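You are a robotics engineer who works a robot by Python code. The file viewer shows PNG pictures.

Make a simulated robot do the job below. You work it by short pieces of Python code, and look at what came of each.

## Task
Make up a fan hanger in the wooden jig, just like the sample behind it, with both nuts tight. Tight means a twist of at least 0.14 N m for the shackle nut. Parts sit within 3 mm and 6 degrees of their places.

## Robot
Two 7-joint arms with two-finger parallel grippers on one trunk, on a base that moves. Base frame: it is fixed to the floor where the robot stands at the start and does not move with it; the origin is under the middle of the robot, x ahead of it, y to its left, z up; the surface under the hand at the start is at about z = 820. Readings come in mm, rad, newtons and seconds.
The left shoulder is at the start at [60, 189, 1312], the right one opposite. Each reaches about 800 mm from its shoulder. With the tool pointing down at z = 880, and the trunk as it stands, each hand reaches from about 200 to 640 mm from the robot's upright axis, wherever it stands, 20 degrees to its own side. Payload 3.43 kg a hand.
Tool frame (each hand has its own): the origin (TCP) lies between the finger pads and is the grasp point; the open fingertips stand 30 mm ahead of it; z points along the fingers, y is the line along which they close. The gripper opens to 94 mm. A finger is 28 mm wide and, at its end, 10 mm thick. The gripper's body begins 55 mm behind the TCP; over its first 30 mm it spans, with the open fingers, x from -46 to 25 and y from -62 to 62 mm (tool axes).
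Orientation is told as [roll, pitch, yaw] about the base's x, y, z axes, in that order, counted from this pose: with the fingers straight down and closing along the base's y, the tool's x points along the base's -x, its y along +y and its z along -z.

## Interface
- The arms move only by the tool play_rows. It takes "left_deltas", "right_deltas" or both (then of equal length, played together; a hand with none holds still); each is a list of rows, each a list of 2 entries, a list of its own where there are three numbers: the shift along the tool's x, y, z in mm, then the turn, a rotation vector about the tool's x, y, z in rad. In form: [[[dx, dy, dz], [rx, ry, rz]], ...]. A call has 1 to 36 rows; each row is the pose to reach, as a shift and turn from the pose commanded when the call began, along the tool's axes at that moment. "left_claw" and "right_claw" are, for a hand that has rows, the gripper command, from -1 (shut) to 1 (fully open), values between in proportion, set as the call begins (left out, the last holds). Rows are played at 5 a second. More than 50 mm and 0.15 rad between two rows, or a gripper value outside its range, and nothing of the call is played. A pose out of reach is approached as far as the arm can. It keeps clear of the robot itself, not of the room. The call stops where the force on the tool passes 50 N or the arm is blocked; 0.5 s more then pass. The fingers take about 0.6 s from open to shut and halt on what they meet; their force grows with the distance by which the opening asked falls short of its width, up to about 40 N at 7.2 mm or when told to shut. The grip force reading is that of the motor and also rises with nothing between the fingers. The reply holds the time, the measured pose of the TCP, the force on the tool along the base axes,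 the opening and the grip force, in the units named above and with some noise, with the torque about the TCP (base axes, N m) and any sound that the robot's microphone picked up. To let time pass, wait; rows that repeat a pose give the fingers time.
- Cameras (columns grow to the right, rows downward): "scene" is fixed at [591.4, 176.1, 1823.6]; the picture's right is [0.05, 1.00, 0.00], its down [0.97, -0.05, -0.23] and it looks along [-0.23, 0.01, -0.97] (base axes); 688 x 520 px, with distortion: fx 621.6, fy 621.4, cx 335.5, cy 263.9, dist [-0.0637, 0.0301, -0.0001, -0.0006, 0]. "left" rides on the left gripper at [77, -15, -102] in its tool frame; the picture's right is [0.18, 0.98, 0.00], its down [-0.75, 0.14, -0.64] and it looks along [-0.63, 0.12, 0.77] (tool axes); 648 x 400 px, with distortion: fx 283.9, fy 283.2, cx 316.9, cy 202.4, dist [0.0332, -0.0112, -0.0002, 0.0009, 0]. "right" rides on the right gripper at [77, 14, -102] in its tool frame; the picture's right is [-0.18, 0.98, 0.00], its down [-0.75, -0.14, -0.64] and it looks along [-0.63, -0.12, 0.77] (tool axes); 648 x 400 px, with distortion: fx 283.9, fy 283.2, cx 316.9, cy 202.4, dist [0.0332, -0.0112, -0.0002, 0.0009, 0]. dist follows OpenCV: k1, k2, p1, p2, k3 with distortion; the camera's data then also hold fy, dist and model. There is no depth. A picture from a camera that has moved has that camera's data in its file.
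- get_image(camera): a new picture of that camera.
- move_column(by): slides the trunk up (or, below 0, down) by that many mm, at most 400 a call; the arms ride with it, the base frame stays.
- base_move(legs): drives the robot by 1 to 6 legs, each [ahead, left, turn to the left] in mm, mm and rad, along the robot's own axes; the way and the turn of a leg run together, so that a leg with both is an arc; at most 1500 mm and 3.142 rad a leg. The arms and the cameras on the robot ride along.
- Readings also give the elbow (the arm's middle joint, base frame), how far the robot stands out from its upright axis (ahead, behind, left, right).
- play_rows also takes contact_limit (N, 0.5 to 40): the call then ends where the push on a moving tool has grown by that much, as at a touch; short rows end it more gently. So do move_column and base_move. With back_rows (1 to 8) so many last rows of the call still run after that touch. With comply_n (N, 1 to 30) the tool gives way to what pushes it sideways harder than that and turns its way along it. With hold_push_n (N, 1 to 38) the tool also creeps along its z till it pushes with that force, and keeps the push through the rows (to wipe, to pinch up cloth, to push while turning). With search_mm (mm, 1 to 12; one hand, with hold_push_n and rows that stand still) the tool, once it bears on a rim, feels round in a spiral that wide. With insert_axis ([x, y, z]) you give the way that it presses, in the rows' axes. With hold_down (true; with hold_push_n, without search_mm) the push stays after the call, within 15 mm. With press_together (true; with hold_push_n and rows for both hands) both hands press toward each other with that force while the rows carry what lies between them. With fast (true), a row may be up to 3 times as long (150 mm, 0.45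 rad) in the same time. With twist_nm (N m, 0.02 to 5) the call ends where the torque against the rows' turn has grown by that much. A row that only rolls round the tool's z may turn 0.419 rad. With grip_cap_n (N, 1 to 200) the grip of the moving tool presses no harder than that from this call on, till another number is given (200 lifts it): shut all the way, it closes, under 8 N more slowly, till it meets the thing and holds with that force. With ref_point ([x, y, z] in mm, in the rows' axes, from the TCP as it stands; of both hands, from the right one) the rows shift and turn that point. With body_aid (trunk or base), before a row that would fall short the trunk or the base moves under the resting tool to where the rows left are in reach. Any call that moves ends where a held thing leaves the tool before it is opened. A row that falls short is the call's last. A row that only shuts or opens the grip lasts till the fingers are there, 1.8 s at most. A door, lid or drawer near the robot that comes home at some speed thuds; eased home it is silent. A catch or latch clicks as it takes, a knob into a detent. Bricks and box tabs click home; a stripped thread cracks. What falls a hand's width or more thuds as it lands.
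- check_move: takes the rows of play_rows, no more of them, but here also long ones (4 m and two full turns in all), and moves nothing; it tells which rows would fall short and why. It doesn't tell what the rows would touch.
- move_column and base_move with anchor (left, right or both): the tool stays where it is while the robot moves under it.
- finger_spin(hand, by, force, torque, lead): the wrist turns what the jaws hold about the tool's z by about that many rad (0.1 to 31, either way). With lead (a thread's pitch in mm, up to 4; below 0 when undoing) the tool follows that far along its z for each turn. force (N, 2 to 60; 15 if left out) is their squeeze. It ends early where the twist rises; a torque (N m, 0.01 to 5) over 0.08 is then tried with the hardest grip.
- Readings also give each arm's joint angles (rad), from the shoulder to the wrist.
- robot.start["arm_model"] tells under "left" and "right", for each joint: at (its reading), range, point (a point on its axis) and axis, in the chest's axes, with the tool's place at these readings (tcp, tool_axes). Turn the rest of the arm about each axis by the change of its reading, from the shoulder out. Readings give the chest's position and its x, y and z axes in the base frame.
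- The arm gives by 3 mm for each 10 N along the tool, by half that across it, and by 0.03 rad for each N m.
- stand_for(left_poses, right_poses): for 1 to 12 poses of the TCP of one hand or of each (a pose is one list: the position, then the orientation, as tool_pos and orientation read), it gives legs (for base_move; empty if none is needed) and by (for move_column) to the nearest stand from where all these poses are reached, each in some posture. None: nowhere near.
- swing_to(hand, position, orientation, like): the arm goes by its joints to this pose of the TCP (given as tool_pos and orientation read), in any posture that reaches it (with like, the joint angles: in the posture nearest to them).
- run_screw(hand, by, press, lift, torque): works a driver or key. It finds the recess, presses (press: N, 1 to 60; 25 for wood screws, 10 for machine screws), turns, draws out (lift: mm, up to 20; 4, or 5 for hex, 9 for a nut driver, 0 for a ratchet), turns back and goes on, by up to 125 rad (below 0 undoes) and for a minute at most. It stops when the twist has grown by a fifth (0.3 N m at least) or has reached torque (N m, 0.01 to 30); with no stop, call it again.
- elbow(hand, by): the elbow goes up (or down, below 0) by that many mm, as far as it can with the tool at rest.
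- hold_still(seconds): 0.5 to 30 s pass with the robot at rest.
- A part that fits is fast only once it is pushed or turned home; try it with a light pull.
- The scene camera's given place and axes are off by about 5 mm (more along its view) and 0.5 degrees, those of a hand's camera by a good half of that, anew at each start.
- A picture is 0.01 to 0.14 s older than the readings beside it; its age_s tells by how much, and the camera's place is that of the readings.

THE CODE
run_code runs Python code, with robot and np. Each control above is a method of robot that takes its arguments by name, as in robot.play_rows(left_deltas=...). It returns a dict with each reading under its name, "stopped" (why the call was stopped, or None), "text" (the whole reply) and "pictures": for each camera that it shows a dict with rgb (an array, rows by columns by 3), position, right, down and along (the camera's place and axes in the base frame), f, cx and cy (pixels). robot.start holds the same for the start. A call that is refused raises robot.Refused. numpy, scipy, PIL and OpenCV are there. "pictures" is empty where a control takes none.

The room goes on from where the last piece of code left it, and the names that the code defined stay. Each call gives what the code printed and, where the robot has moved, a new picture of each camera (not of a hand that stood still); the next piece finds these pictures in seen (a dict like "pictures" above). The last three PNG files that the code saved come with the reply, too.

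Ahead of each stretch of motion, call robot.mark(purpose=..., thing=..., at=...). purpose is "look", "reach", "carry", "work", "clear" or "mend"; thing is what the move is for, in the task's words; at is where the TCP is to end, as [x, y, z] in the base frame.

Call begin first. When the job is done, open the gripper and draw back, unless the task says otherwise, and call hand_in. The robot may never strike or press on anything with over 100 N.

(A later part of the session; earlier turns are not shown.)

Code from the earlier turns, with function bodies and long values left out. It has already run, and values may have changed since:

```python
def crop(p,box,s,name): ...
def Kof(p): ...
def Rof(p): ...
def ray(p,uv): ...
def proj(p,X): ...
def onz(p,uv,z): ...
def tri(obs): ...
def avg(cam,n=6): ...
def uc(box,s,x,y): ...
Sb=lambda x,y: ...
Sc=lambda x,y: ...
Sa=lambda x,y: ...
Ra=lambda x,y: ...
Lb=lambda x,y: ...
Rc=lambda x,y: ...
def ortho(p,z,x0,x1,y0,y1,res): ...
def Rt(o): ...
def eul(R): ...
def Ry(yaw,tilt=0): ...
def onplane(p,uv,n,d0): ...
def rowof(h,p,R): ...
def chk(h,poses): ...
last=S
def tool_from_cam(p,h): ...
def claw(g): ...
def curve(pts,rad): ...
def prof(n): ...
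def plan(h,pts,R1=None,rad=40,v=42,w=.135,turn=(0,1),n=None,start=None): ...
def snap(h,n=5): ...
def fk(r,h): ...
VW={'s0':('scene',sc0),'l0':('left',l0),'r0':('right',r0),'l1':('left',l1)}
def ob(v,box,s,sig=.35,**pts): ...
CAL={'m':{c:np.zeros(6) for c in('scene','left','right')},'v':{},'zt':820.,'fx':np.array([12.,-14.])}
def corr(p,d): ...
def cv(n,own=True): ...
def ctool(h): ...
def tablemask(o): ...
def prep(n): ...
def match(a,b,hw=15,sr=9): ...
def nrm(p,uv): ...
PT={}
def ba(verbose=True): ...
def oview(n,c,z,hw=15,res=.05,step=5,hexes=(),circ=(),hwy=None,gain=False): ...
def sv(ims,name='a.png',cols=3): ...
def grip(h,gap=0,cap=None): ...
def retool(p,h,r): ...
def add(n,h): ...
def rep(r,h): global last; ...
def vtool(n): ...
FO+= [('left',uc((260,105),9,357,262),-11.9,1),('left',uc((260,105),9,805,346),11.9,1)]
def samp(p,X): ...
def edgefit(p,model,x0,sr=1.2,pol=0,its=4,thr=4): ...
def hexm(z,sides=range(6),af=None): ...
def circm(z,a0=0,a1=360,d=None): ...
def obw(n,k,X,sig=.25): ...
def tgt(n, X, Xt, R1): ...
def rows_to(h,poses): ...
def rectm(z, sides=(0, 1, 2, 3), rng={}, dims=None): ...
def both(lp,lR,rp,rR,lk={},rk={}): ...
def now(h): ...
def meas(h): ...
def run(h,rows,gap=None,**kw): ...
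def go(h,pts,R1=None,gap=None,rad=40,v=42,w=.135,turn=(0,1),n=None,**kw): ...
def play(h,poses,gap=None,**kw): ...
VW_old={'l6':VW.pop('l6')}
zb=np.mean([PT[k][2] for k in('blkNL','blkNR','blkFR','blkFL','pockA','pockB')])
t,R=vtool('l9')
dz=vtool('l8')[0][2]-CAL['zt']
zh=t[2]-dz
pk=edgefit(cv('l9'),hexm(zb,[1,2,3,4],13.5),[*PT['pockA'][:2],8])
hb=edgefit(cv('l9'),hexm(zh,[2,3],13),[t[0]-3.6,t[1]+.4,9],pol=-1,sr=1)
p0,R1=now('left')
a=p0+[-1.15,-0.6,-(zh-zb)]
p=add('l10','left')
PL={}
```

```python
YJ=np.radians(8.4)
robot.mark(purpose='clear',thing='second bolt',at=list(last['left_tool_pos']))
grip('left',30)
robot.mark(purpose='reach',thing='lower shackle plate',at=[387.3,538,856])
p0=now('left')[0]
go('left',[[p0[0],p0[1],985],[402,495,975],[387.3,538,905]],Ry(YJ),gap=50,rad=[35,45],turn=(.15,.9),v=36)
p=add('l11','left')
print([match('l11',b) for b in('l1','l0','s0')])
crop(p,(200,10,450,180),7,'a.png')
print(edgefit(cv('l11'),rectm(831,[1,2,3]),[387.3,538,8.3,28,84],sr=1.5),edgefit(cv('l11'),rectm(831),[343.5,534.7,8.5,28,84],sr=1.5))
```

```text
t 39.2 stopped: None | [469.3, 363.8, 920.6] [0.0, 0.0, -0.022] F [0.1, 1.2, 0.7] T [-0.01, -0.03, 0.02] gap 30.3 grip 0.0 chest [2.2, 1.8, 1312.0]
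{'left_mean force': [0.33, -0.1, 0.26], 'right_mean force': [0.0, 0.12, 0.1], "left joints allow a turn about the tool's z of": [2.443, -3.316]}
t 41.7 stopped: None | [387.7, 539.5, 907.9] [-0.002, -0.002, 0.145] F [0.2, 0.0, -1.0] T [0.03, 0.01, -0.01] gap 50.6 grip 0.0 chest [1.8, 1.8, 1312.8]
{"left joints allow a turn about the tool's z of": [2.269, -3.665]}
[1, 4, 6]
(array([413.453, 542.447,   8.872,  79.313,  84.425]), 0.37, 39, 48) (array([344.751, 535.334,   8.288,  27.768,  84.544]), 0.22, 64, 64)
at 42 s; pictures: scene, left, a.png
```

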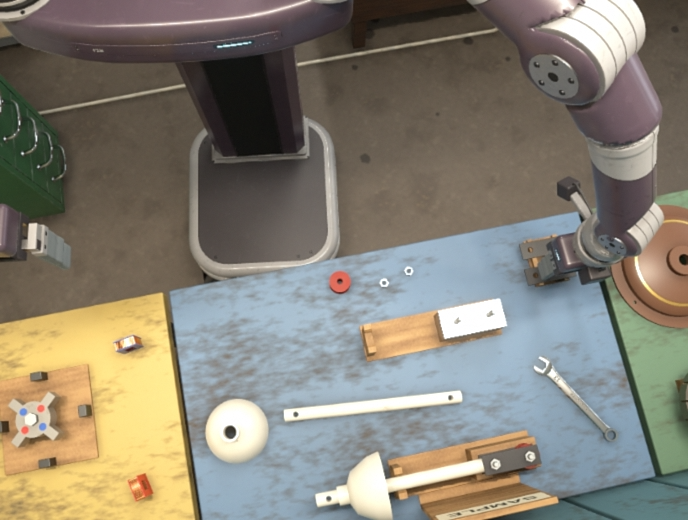

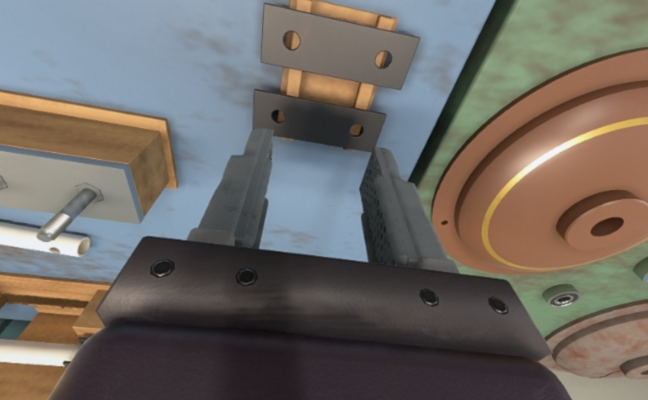

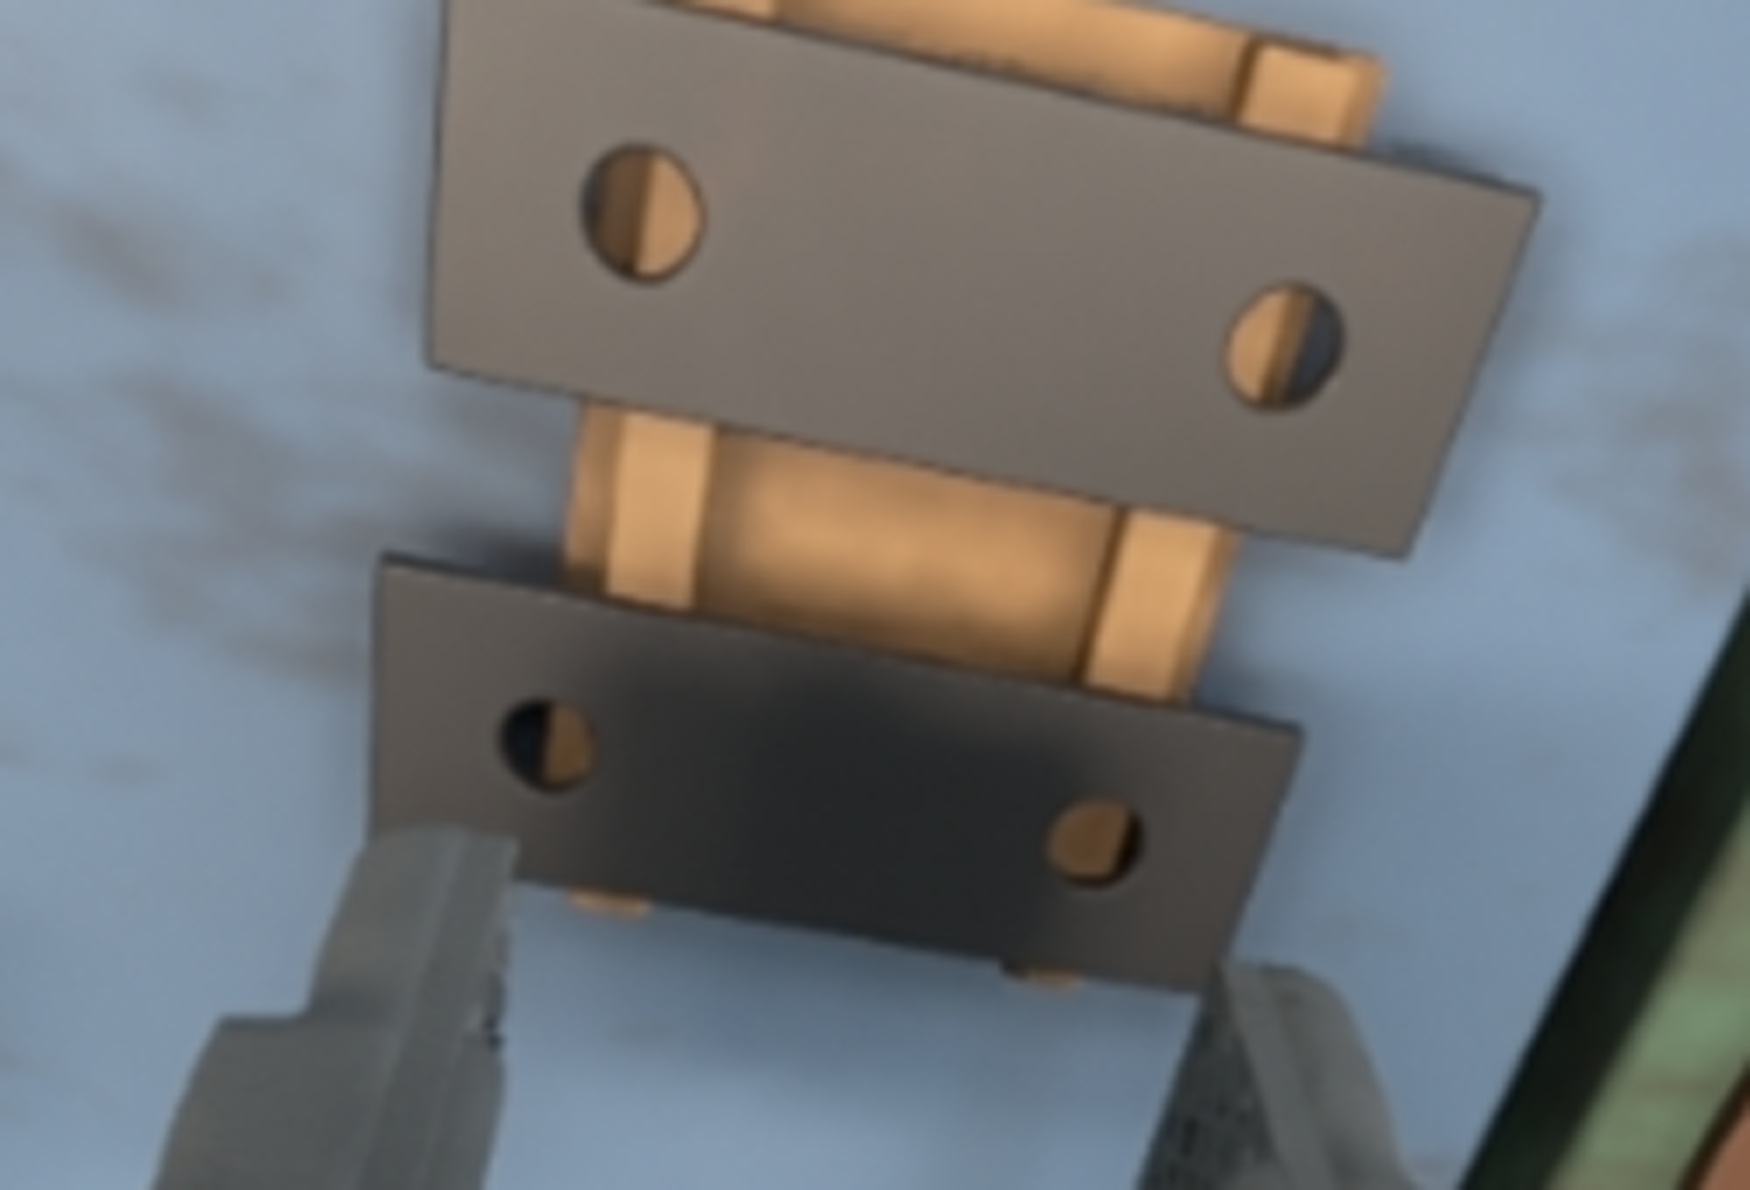

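```python
ob('l11',(200,10),7,p1b=(1540,200),p1c=(1408,560),p1d=(432,367),p1h1=(644,214),p1h2=(1284,347),p2a=(384,562),p2b=(1304,738),p2h1=(548,746),p2h2=(1096,843))
ob('l11',(0,0),1,sig=.7,baseNR=(166.5,120),blkNR=(126.5,169),blkFR=(140,222))
ba(False)
for q in('p1','p2'):
    PL[q]=np.mean([PT[q+k] for k in('a','b','c','d','h1','h2')],0);print(PL[q])
off=now('left')[0]-vtool('l11')[0];print(off)
g=PL['p2']+[0,0,25]+off
go('left',[g+[0,0,25],g],Ry(YJ),gap=94,v=12,rad=10)
p=add('l12','left');crop(p,(180,90,470,220),6,'a.png')
```

```text
pt rms 0.5640167889107208 []
scene [-2.732 -0.347 -3.003  4.736 -1.17   0.628]
left [-0.412 -2.526  1.484  1.298 -1.849 -1.789]
right [-1.249 -0.945  4.296  0.627 -4.354 -4.026]
zt 816.4664117733705 [ 13.207 -13.063]
l9 [ 0.003  0.38  -0.906 -0.371  0.313  0.339]
l10 [ 0.866  0.736 -0.445 -0.624  0.604 -0.134]
l11 [-0.142 -0.712 -0.145  1.203  0.436 -1.719]
[343.624 534.948 830.968]
[387.407 538.182 831.049]
[0.689 0.333 0.444]
t 43.4 stopped: None | [387.0, 537.0, 854.5] [-0.004, 0.002, 0.146] F [-0.2, 0.7, 0.0] T [-0.01, -0.04, -0.06] gap 94.1 grip 0.0 chest [1.9, 1.9, 1312.8]
{"left joints allow a turn about the tool's z of": [2.269, -3.665]}
at 43 s; pictures: scene, left, a.png
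```

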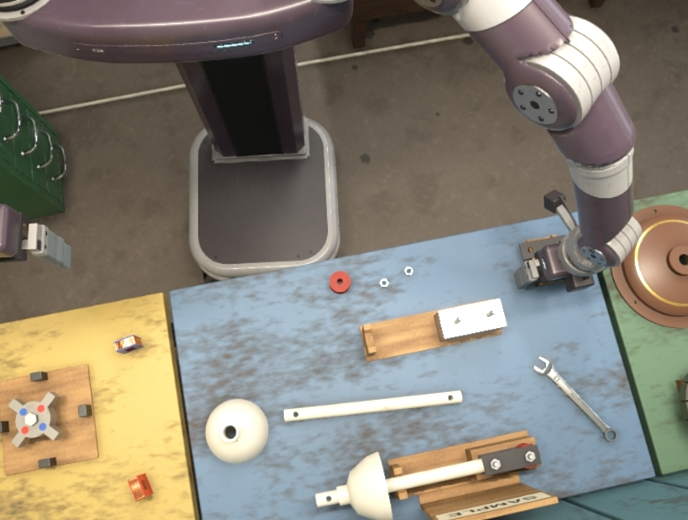

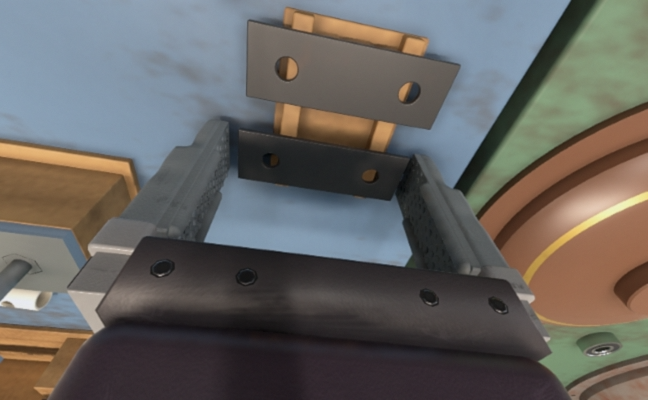

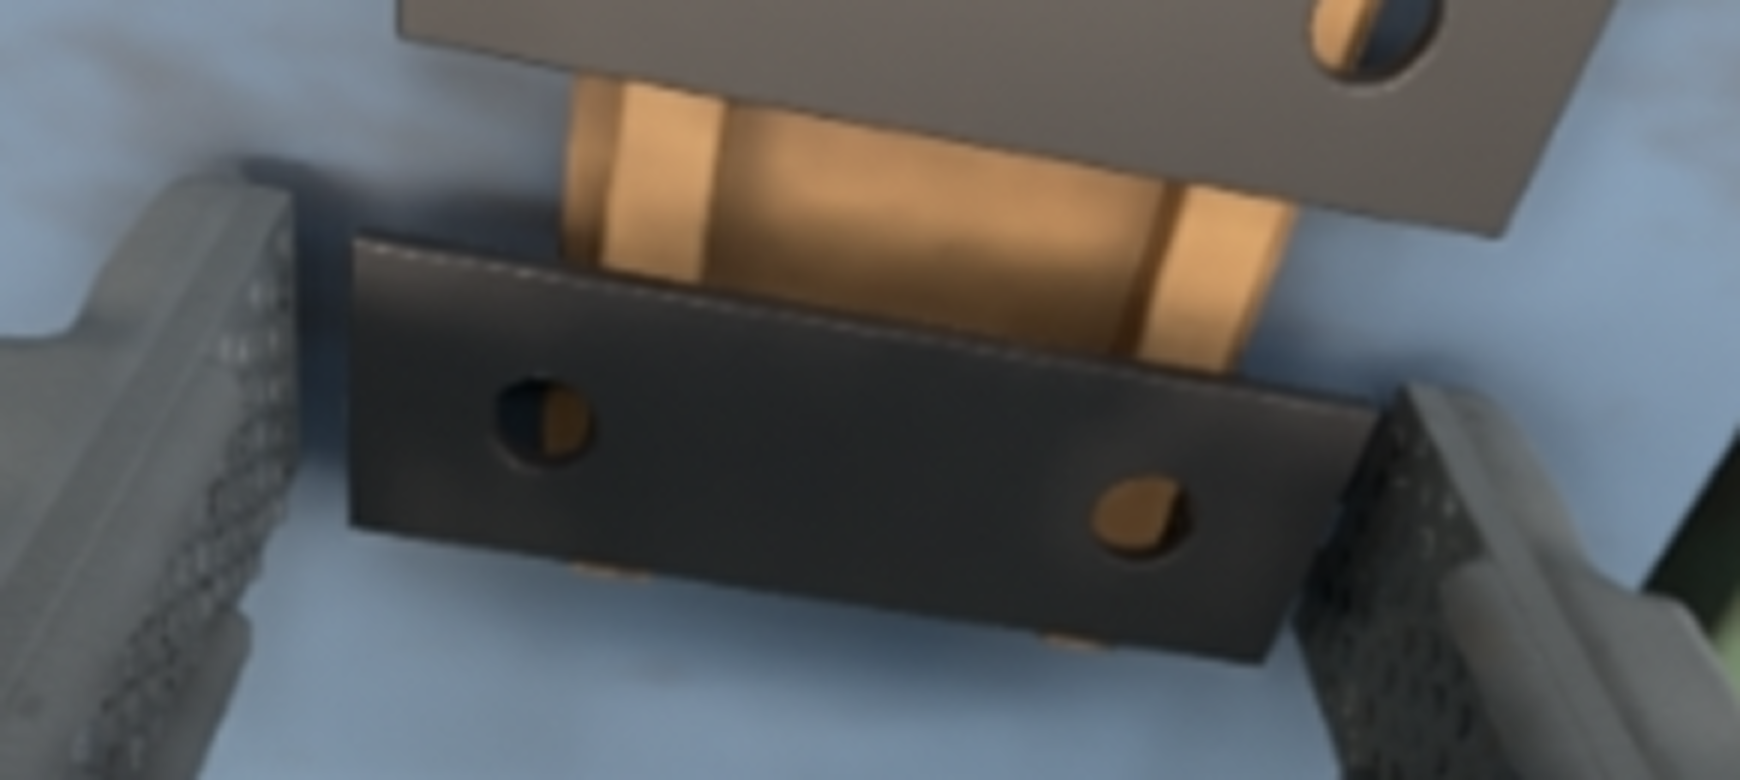

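```python
ob('l12',(180,90),6,p1d=(400,39),p1c=(1503,239),p2a=(356,240),p2b=(1380,413),p2c=(1263,664),p2d=(351,527),p2h1=(545,422),p2h2=(1143,519))
ob('l12',(0,0),1,sig=.6,p1a=(248.5,20),p1b=(460,64.5),p1h1=(286.5,68.5),p1h2=(409.5,92.5))
grip('left')
add('l13','left')
robot.mark(purpose='carry',thing='lower shackle plate',at=[462,391.3,901])
p0=now('left')[0]
go('left',[[p0[0],p0[1],965],[462,391.3,972],[462,391.3,946]],Ry(YJ),rad=[50,24],v=36)
p=add('l14','left');crop(p,(180,50,470,220),6,'a.png')
```

```text
t 44.4 stopped: None | [387.6, 537.1, 853.7] [0.004, 0.003, 0.146] F [0.3, 0.4, -0.7] T [0.02, 0.0, -0.01] gap 82.9 grip 40.2 chest [2.0, 1.9, 1312.8]
{'left_mean force': [0.08, 0.18, -0.18], 'right_mean force': [-0.23, -0.13, -0.13], "left joints allow a turn about the tool's z of": [2.269, -3.665]}
t 46.8 stopped: None | [461.2, 390.5, 947.9] [-0.004, 0.003, 0.145] F [0.6, 0.6, 0.1] T [0.0, -0.01, 0.01] gap 82.9 grip 40.0 chest [2.8, 2.6, 1311.3]
{"left joints allow a turn about the tool's z of": [2.618, -3.316]}
at 47 s; pictures: scene, left, a.png
```

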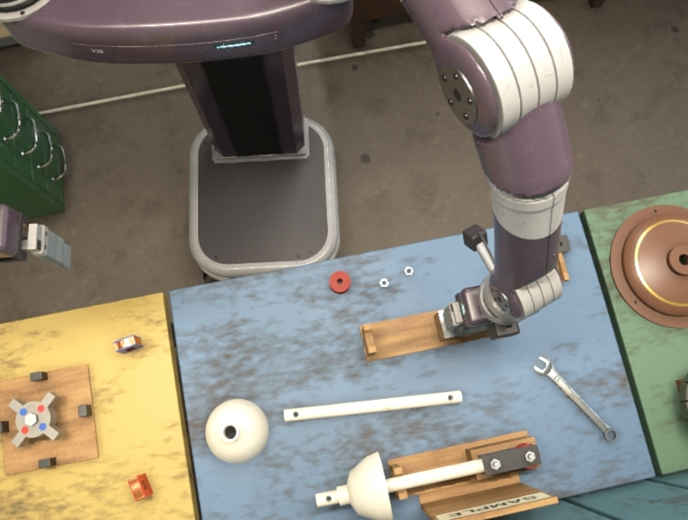

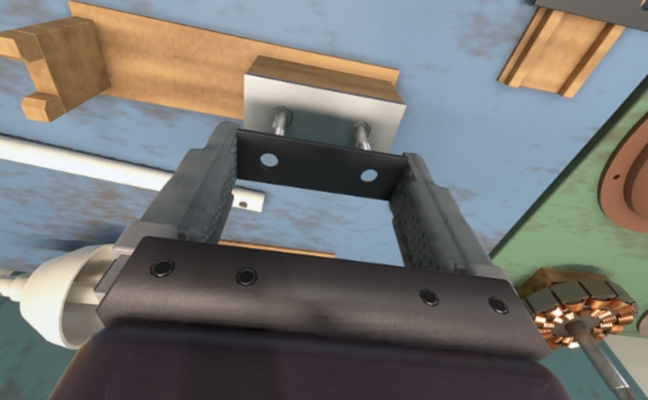

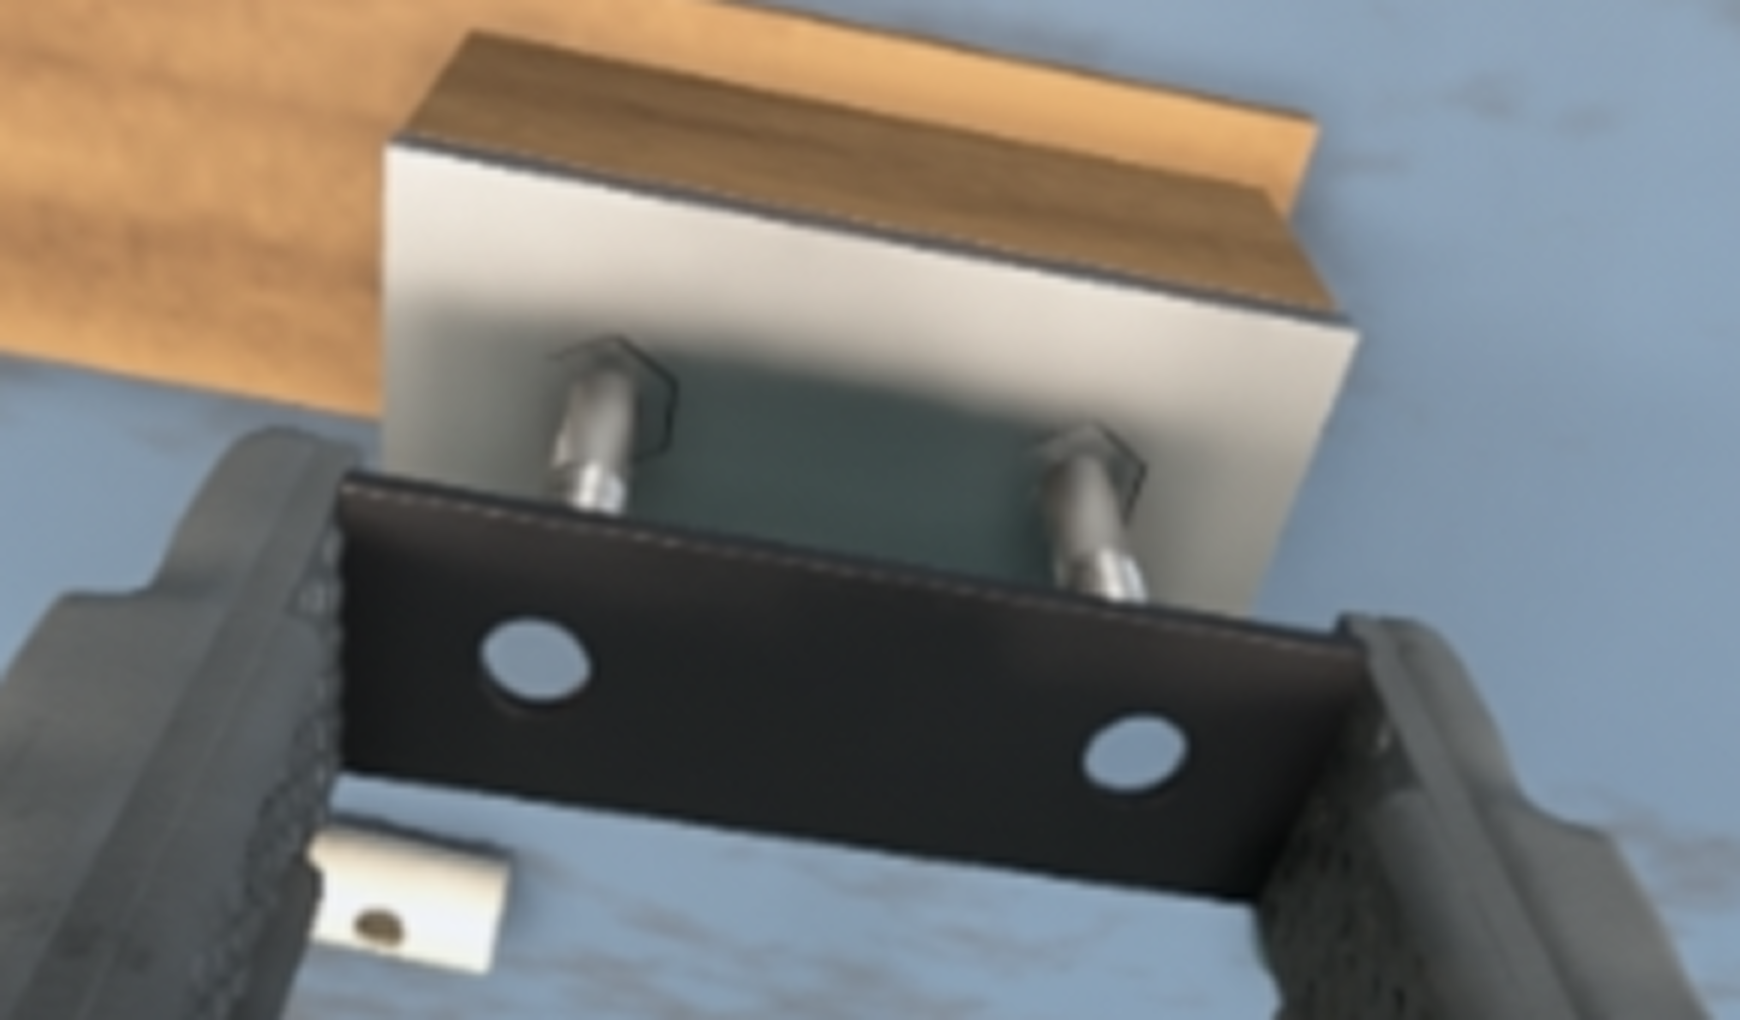

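```python
VW_old['l13']=VW.pop('l13')
ob('l14',(180,50),6,blkNL=(387,144),blkNR=(1361,332),baseNR=(1319,124),rodhR=(379,928))
print([match('l14',b) for b in('l9','l4','s0')],[match('l12',b) for b in('l11','l1')])
ba(False)
zp=np.mean([PT['p2'+k][2] for k in('a','b','c','d','h1','h2')]);dzp=vtool('l12')[0][2]-zp-0.4
t,R=vtool('l14');z=t[2]-dzp;print(t,dzp,z)
A=np.array([465.8,365.7]);B=np.array([458.2,417.2])
for c in(A,B): print(edgefit(cv('l14'),circm(z,120,240,9.5),[*(c-[1,.5])],sr=1.8),edgefit(cv('l14'),circm(z-2.5,-60,60,9.5),[*(c-[1,.5])],sr=1.8),edgefit(cv('l14'),circm(z-1.25),[*(c-[1,.5]),9],sr=1.8))
sv([oview('l14',(462,391),870.1,hw=20,hwy=45,res=.07,hexes=[(465.74,365.78,13.5,8.4),(458.12,417.3,13.5,8.4)]),oview('l14',(462,391),z-1.25,hw=20,hwy=45,res=.07,circ=[(*A,8),(*B,8)])],cols=1)
crop(VW['l14'][1],(0,230,140,360),8,'b.png')
```

```text
[14, 15, 26] [0, 0]
pt rms 0.5797433116406656 []
scene [-2.711 -0.473 -2.911  4.684 -1.22   0.331]
left [-0.458 -2.526  1.466  1.333 -1.558 -1.999]
right [-1.269 -0.932  4.295  0.593 -4.149 -4.238]
zt 816.5785187885007 [ 13.214 -13.062]
l11 [-0.17  -0.725 -0.333  1.388  0.477 -1.79 ]
l12 [ 0.088  0.204  0.373 -0.371 -0.071  0.566]
l14 [-0.255  0.01   0.622  0.502  0.754 -0.396]
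[461.588 390.461 947.389] 22.827338547777778 924.5621591359567
(array([465.892, 364.918]), 0.07, 40, 40) (array([465.463, 364.819]), 0.07, 40, 40) (array([465.624, 364.876,   8.006]), 0.22, 40, 40)
(array([458.122, 416.195]), 0.16, 40, 40) (array([457.67 , 416.395]), 0.15, 40, 40) (array([457.832, 416.299,   7.88 ]), 0.22, 40, 40)
at 47 s; pictures: a.png, b.png
```

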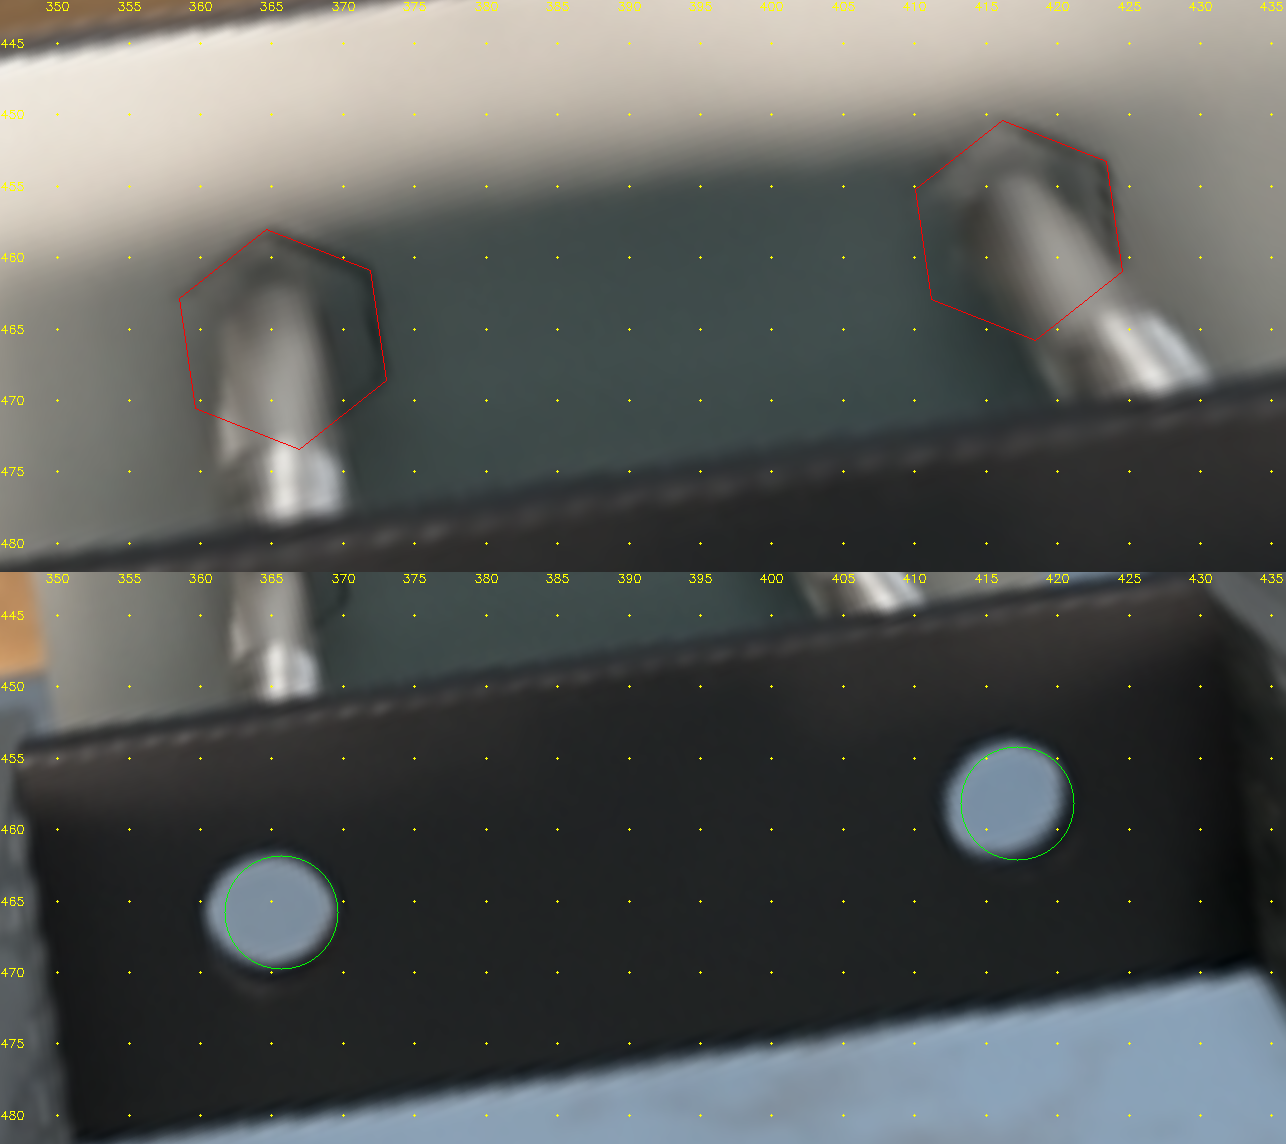

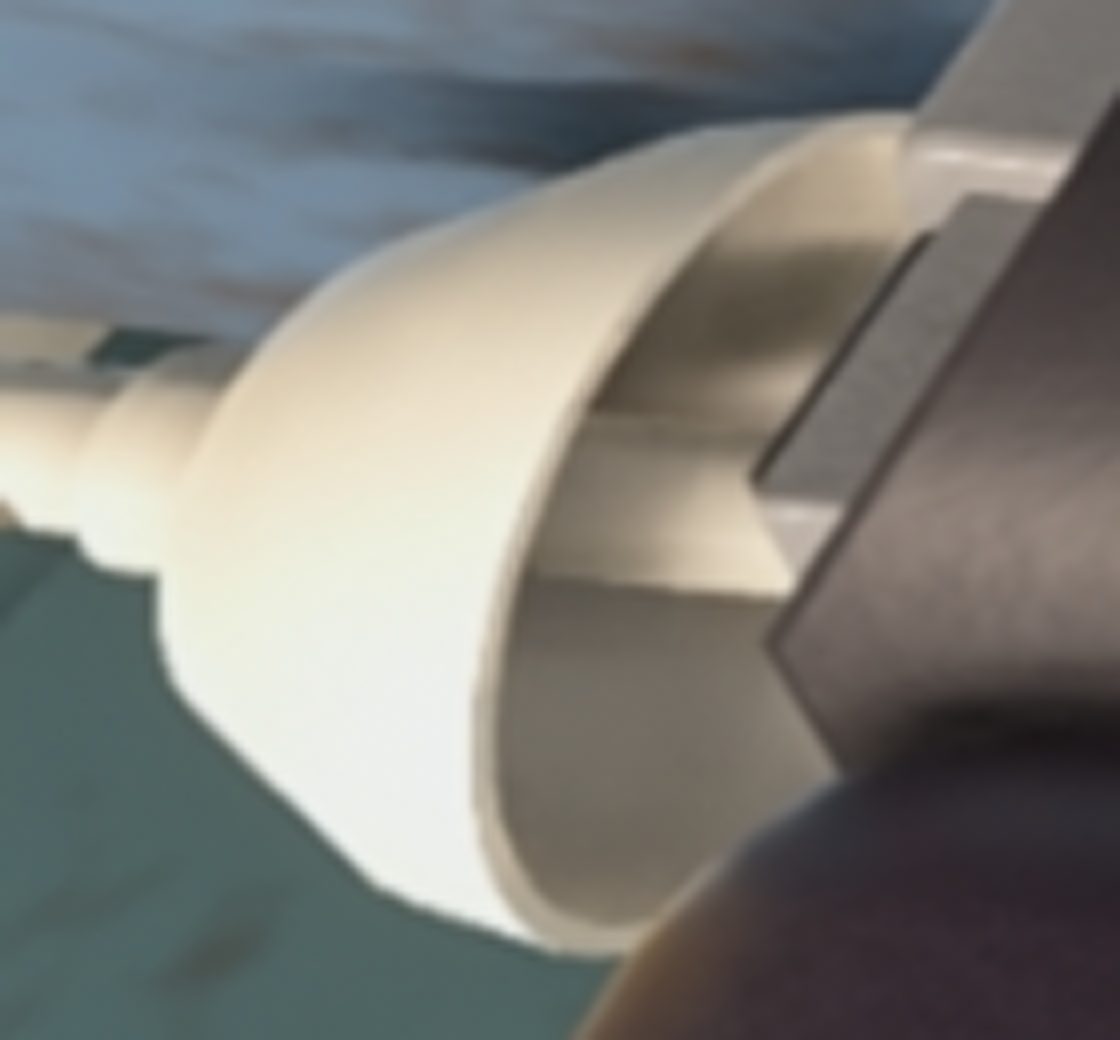

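```python
p0,R1=now('left');a=p0+[.4,.75,0]
play('left',[(a-[0,0,d],R1) for d in(5,10,14,17,20,24,29,34,39,43,46)],contact_limit=4)
p=retool(snap('left'),'left',last);crop(p,(180,70,470,240),6,'a.png')
```

```text
t 49.7 stopped: stopped in row 11 (left hand): the force on the tool changed by as much as was asked; the commanded pose now lies on the row's line, as far along as the tool got | [461.4, 392.3, 905.2] [-0.002, 0.003, 0.145] F [0.1, 0.0, 1.3] T [-0.01, 0.02, 0.01] gap 82.9 grip 39.7 chest [2.6, 2.1, 1311.2]
{"left joints allow a turn about the tool's z of": [2.618, -3.316], 'stopped in row 11 (left hand)': "the force on the tool changed by as much as was asked; the commanded pose now lies on the row's line, as far along as the tool got"}
at 50 s; pictures: scene, left, a.png
```

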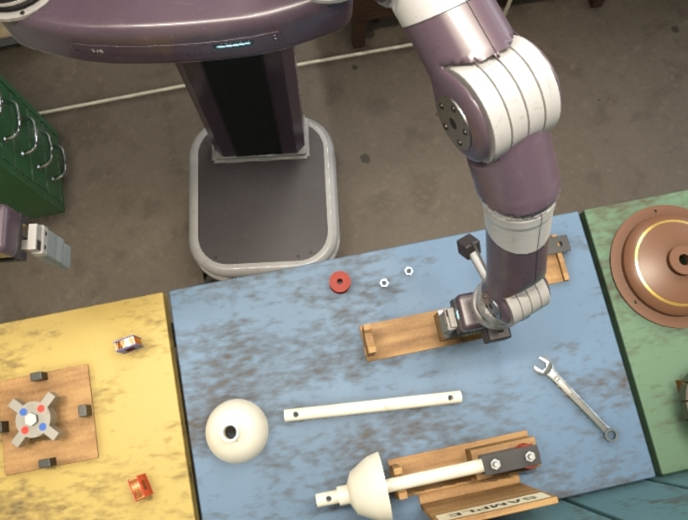

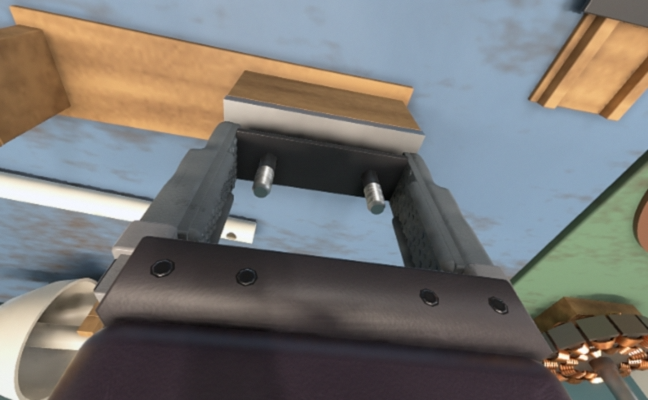

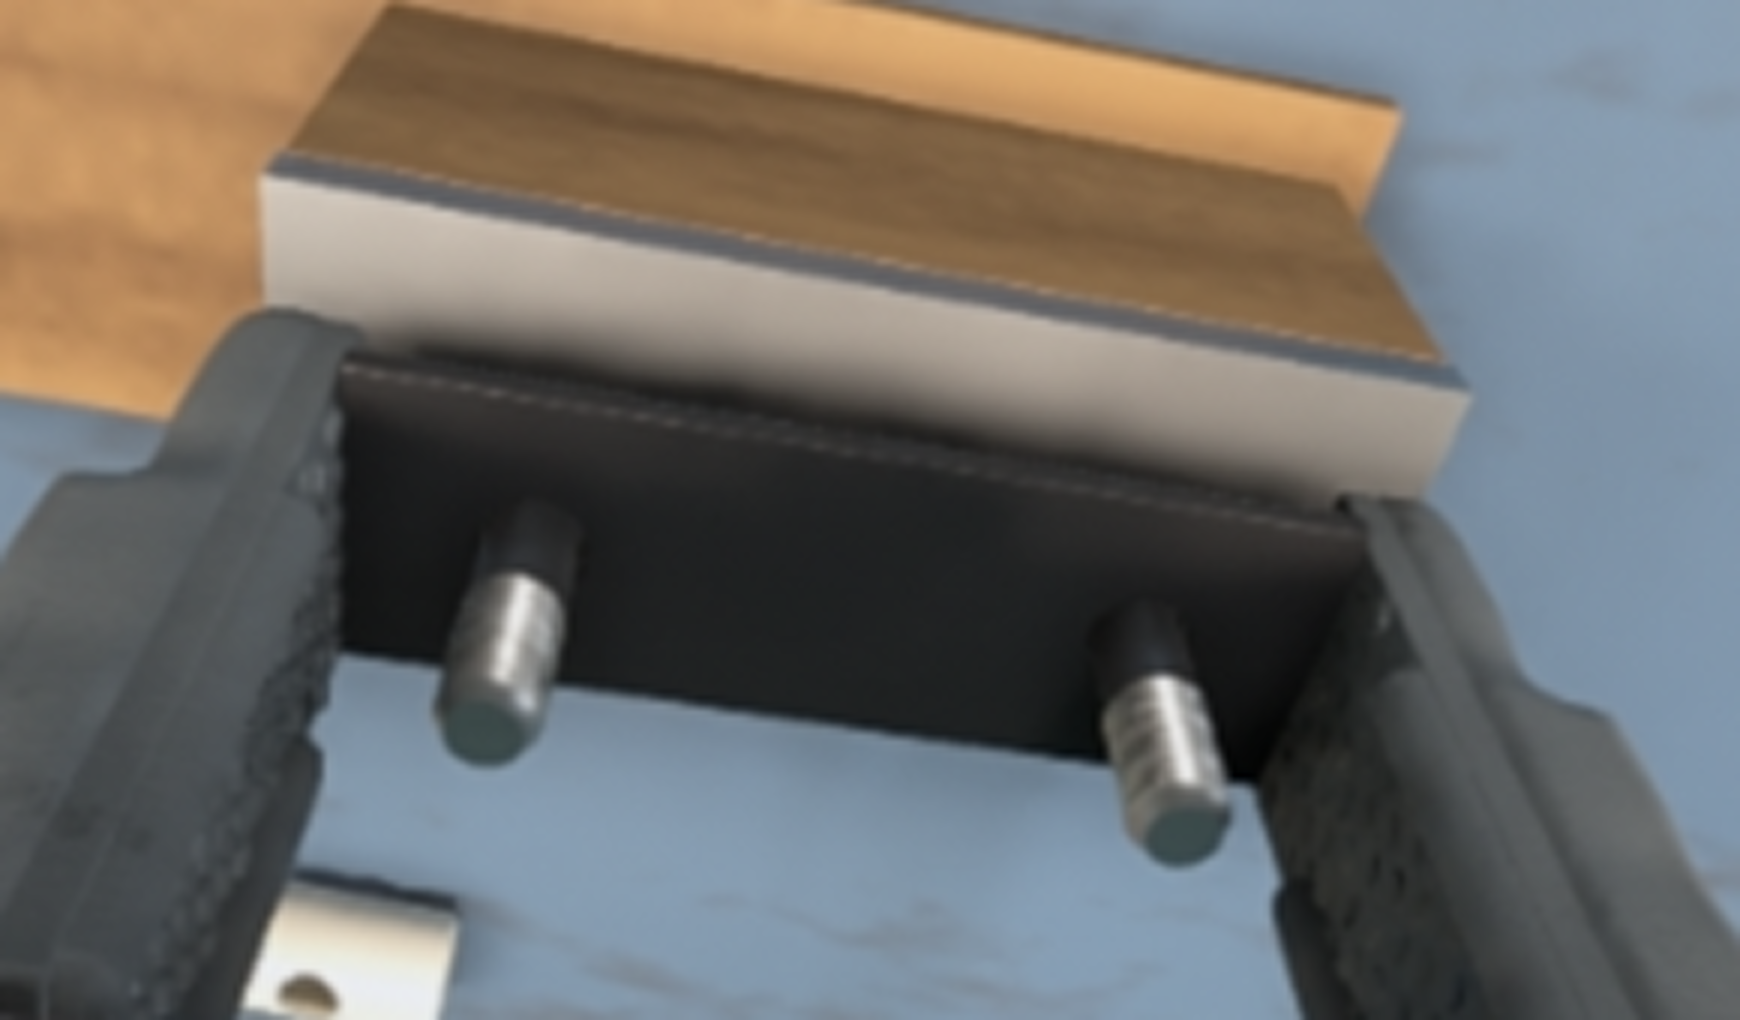

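```python
VW['l15']=('left',p)
ob('l15',(180,70),6,blkNL=(260,176),blkNR=(1472,398),baseNR=(1404,110),rodhR=(309,996),tipB=(1183,834),tipA=(484,734))
print([match('l15',b) for b in('l14','l10','s0')])
FO0=list(FO)
for c in(1.1,1.4):
    FO[:]=[(h,uv,y+np.sign(y)*c,s) for h,uv,y,s in FO0]
    ba();print(c,vtool('l15')[0],[PT[k].round(1) for k in('blkNL','blkNR','blkFR','blkFL','pockA','pockB','tipB')])
```

```text
[10, 7, 13]
pt rms 0.6453126452499521 []
[('l0', 's0', 146, 0.2), ('r0', 's0', 147, 0.1), ('l0', 'r0', 94, 0.1), ('l1', 'l0', 35, 0.2), ('l1', 's0', 34, 0.4), ('l1', 'r0', 27, 0.1), ('l2', 'l0', 12, 0.4), ('l2', 'l1', 12, 0.7), ('l2', 's0', 12, 0.5), ('l4', 'l0', 35, 0.2), ('l4', 'l1', 24, 0.5), ('l4', 's0', 41, 0.2), ('l3', 'l2', 17, 0.2), ('l5', 'l0', 27, 0.5), ('l5', 'l4', 44, 0.1), ('l5', 's0', 32, 0.1), ('l7', 'l0', 9, 0.1), ('l7', 'r0', 11, 0.2), ('l7', 's0', 28, 0.3), ('r1', 'r0', 35, 0.2), ('r1', 's0', 42, 0.2), ('l9', 'l0', 62, 0.2), ('l9', 'l4', 46, 0.1), ('l9', 's0', 62, 0.1), ('l8', 'l7', 28, 0.2), ('l8', 's0', 29, 0.2), ('l10', 'l9', 61, 0.4), ('l10', 'l5', 39, 0.1), ('l10', 's0', 46, 0.1), ('l11', 'l0', 4, 0.4), ('l11', 's0', 6, 0.4), ('l14', 'l9', 14, 0.2), ('l14', 'l4', 15, 0.1), ('l14', 's0', 26, 0.2), ('l15', 'l14', 10, 0.5), ('l15', 'l10', 7, 0.4), ('l15', 's0', 13, 0.5)]
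finger [[-0.3, 0.1], [-0.3, 0.1], [-0.1, 0.2], [1.5, -0.5], [0.3, -0.1], [-0.0, -0.1], [-1.1, -0.0], [0.2, 0.1], [-0.4, -0.0], [0.3, 0.0], [-0.2, 0.1]]
scene [-3.054 -2.68  -5.222  4.874 -1.146  0.211]
left [-0.482 -1.707 -2.143  1.266 -1.451 -2.189]
right [-1.398 -0.095  0.876  0.611 -3.991 -4.295]
zt 820.0882658776266 [ 13.229 -13.615]
l0 [ 0.313  0.152  0.145 -0.562 -0.642  0.854]
r0 [-0.488  0.19  -0.126 -0.223 -0.289 -0.01 ]
l1 [ 0.625 -0.248  0.593 -0.34   0.085 -0.196]
l2 [-0.237 -0.003  0.357  0.878  0.179  0.228]
l3 [-0.418  0.316  0.124 -0.604 -0.339 -0.477]
l4 [-0.478 -0.468 -0.582  0.894 -0.855  1.638]
l5 [ 0.005  0.134 -0.7   -0.414 -0.299  0.002]
l7 [-0.877  0.097  0.237 -0.351 -0.301  0.436]
r1 [ 0.602 -0.302  0.071  0.353  0.201 -0.211]
l8 [ 0.267 -0.156 -0.072  0.709 -0.126 -0.486]
l9 [ 0.135  0.392 -1.081 -0.169 -0.037  0.44 ]
l10 [ 1.033  0.849 -0.649 -0.109  0.134 -0.026]
l11 [-0.042 -0.692 -0.407  1.406  0.565 -1.723]
l12 [ 0.221  0.239  0.289 -0.392  0.033  0.62 ]
l14 [ 0.023  0.021  0.526  0.614  0.794 -0.293]
l15 [-0.722 -0.599  1.155 -1.503  0.589 -1.227]
1.1 [462.018 391.825 904.051] [array([445.9, 338.4, 872.8]), array([431.1, 437.7, 873.3]), array([474.2, 443.7, 873.9]), array([489.1, 345. , 873.5]), array([463.6, 365.5, 874. ]), array([456. , 416.8, 874.2]), array([456.6, 416.8, 909.9])]
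pt rms 0.6448736460857712 []
[('l0', 's0', 146, 0.2), ('r0', 's0', 147, 0.1), ('l0', 'r0', 94, 0.1), ('l1', 'l0', 35, 0.2), ('l1', 's0', 34, 0.4), ('l1', 'r0', 27, 0.1), ('l2', 'l0', 12, 0.4), ('l2', 'l1', 12, 0.7), ('l2', 's0', 12, 0.5), ('l4', 'l0', 35, 0.2), ('l4', 'l1', 24, 0.5), ('l4', 's0', 41, 0.2), ('l3', 'l2', 17, 0.2), ('l5', 'l0', 27, 0.5), ('l5', 'l4', 44, 0.1), ('l5', 's0', 32, 0.1), ('l7', 'l0', 9, 0.1), ('l7', 'r0', 11, 0.2), ('l7', 's0', 28, 0.3), ('r1', 'r0', 35, 0.2), ('r1', 's0', 42, 0.2), ('l9', 'l0', 62, 0.2), ('l9', 'l4', 46, 0.1), ('l9', 's0', 62, 0.1), ('l8', 'l7', 28, 0.2), ('l8', 's0', 29, 0.2), ('l10', 'l9', 61, 0.4), ('l10', 'l5', 39, 0.1), ('l10', 's0', 46, 0.1), ('l11', 'l0', 4, 0.4), ('l11', 's0', 6, 0.4), ('l14', 'l9', 14, 0.2), ('l14', 'l4', 15, 0.1), ('l14', 's0', 26, 0.2), ('l15', 'l14', 10, 0.5), ('l15', 'l10', 7, 0.4), ('l15', 's0', 13, 0.5)]
finger [[-0.3, 0.0], [-0.3, 0.2], [-0.2, 0.1], [1.5, -0.5], [0.3, 0.0], [-0.0, -0.3], [-1.2, -0.2], [0.2, 0.0], [-0.4, -0.0], [0.3, 0.3], [-0.2, -0.1]]
scene [-3.18  -3.253 -5.896  4.923 -1.117  0.194]
left [-0.507 -1.434 -3.148  1.281 -1.43  -2.195]
right [-1.436  0.171 -0.046  0.612 -3.95  -4.296]
zt 821.0591360208932 [ 13.188 -13.803]
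l0 [ 0.292  0.14   0.185 -0.566 -0.652  0.854]
r0 [-0.572  0.197 -0.132 -0.228 -0.328 -0.019]
l1 [ 0.619 -0.246  0.607 -0.348  0.075 -0.198]
l2 [-0.244  0.006  0.363  0.869  0.168  0.227]
l3 [-0.425  0.322  0.129 -0.612 -0.348 -0.478]
l4 [-0.503 -0.465 -0.57   0.9   -0.867  1.636]
l5 [-0.032  0.127 -0.695 -0.405 -0.318 -0.001]
l7 [-0.84   0.098  0.247 -0.355 -0.285  0.446]
r1 [ 0.565 -0.303  0.066  0.356  0.169 -0.221]
l8 [ 0.309 -0.151 -0.067  0.709 -0.101 -0.475]
l9 [ 0.125  0.388 -1.072 -0.166 -0.042  0.439]
l10 [ 1.023  0.847 -0.644 -0.107  0.129 -0.029]
l11 [-0.018 -0.691 -0.402  1.399  0.596 -1.708]
l12 [ 0.249  0.241  0.285 -0.394  0.053  0.627]
l14 [ 0.071  0.014  0.532  0.618  0.816 -0.291]
l15 [-0.669 -0.602  1.156 -1.5    0.606 -1.228]
1.4 [462.    391.877 904.048] [array([445.5, 338.2, 873.8]), array([430.7, 437.6, 874.2]), array([473.8, 443.6, 874.9]), array([488.7, 344.9, 874.5]), array([463.1, 365.4, 875. ]), array([455.6, 416.7, 875.2]), array([456.2, 416.7, 910.9])]
at 50 s; pictures: none, as the robot has not moved
```

```python
FO[:]=[(h,uv,y+np.sign(y)*1.15,s) for h,uv,y,s in FO0]
ba(False)
zb=np.mean([PT[k][2] for k in('blkNL','blkNR','blkFR','blkFL','pockA','pockB')])
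print(zb,PT['reel'],PT['pockA'],PT['pockB'])
robot.mark(purpose='clear',thing='lower shackle plate',at=list(last['left_tool_pos']))
grip('left',94)
rl=PT['reel'].copy()
robot.mark(purpose='reach',thing='red reel',at=[rl[0],rl[1],853])
p0=now('left')[0]
go('left',[[p0[0],p0[1],985],[rl[0]+15,rl[1]+45,965],[rl[0],rl[1],900]],Ry(YJ),rad=[40,50])
p=add('l16','left');crop(p,(200,50,450,200),6,'a.png')
s1=avg('scene');crop(s1,(420,280,520,350),12,'b.png')
print(edgefit(cv('l16'),circm(rl[2]),[rl[0],rl[1],9.5],sr=2),edgefit(cv('l16'),circm(rl[2],-80,80),[rl[0],rl[1],36],sr=2))
```

```text
pt rms 0.6452397524593279 []
scene [-3.075 -2.775 -5.335  4.882 -1.142  0.208]
left [-0.486 -1.661 -2.31   1.268 -1.447 -2.19 ]
right [-1.405 -0.05   0.722  0.611 -3.984 -4.295]
zt 820.2502341331075 [ 13.221 -13.647]
l12 [ 0.226  0.239  0.288 -0.392  0.036  0.622]
l14 [ 0.031  0.02   0.527  0.614  0.797 -0.293]
l15 [-0.713 -0.599  1.155 -1.502  0.592 -1.227]
873.7862617641957 [382.952 188.988 838.996] [463.506 365.468 874.186] [455.976 416.77  874.367]
t 50.2 stopped: None | [461.3, 392.4, 904.7] [-0.002, 0.003, 0.145] F [0.3, -0.3, 0.4] T [0.03, -0.01, -0.04] gap 93.8 grip 0.1 chest [2.6, 2.2, 1311.3]
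{'left_mean force': [0.2, -0.63, 0.4], 'right_mean force': [0.19, -0.29, 0.37], "left joints allow a turn about the tool's z of": [2.618, -3.316]}
t 52.7 stopped: None | [383.5, 189.2, 899.9] [-0.002, 0.003, 0.145] F [0.0, 0.4, 0.0] T [-0.03, -0.01, 0.01] gap 93.8 grip 0.1 chest [2.2, -0.4, 1311.9]
{"left joints allow a turn about the tool's z of": [5.934, -5.585]}
(array([382.881, 188.649,   8.624]), 0.29, 40, 40) (array([383.282, 188.457,  35.048]), 0.09, 40, 40)
at 53 s; pictures: scene, left, a.png, b.png
```

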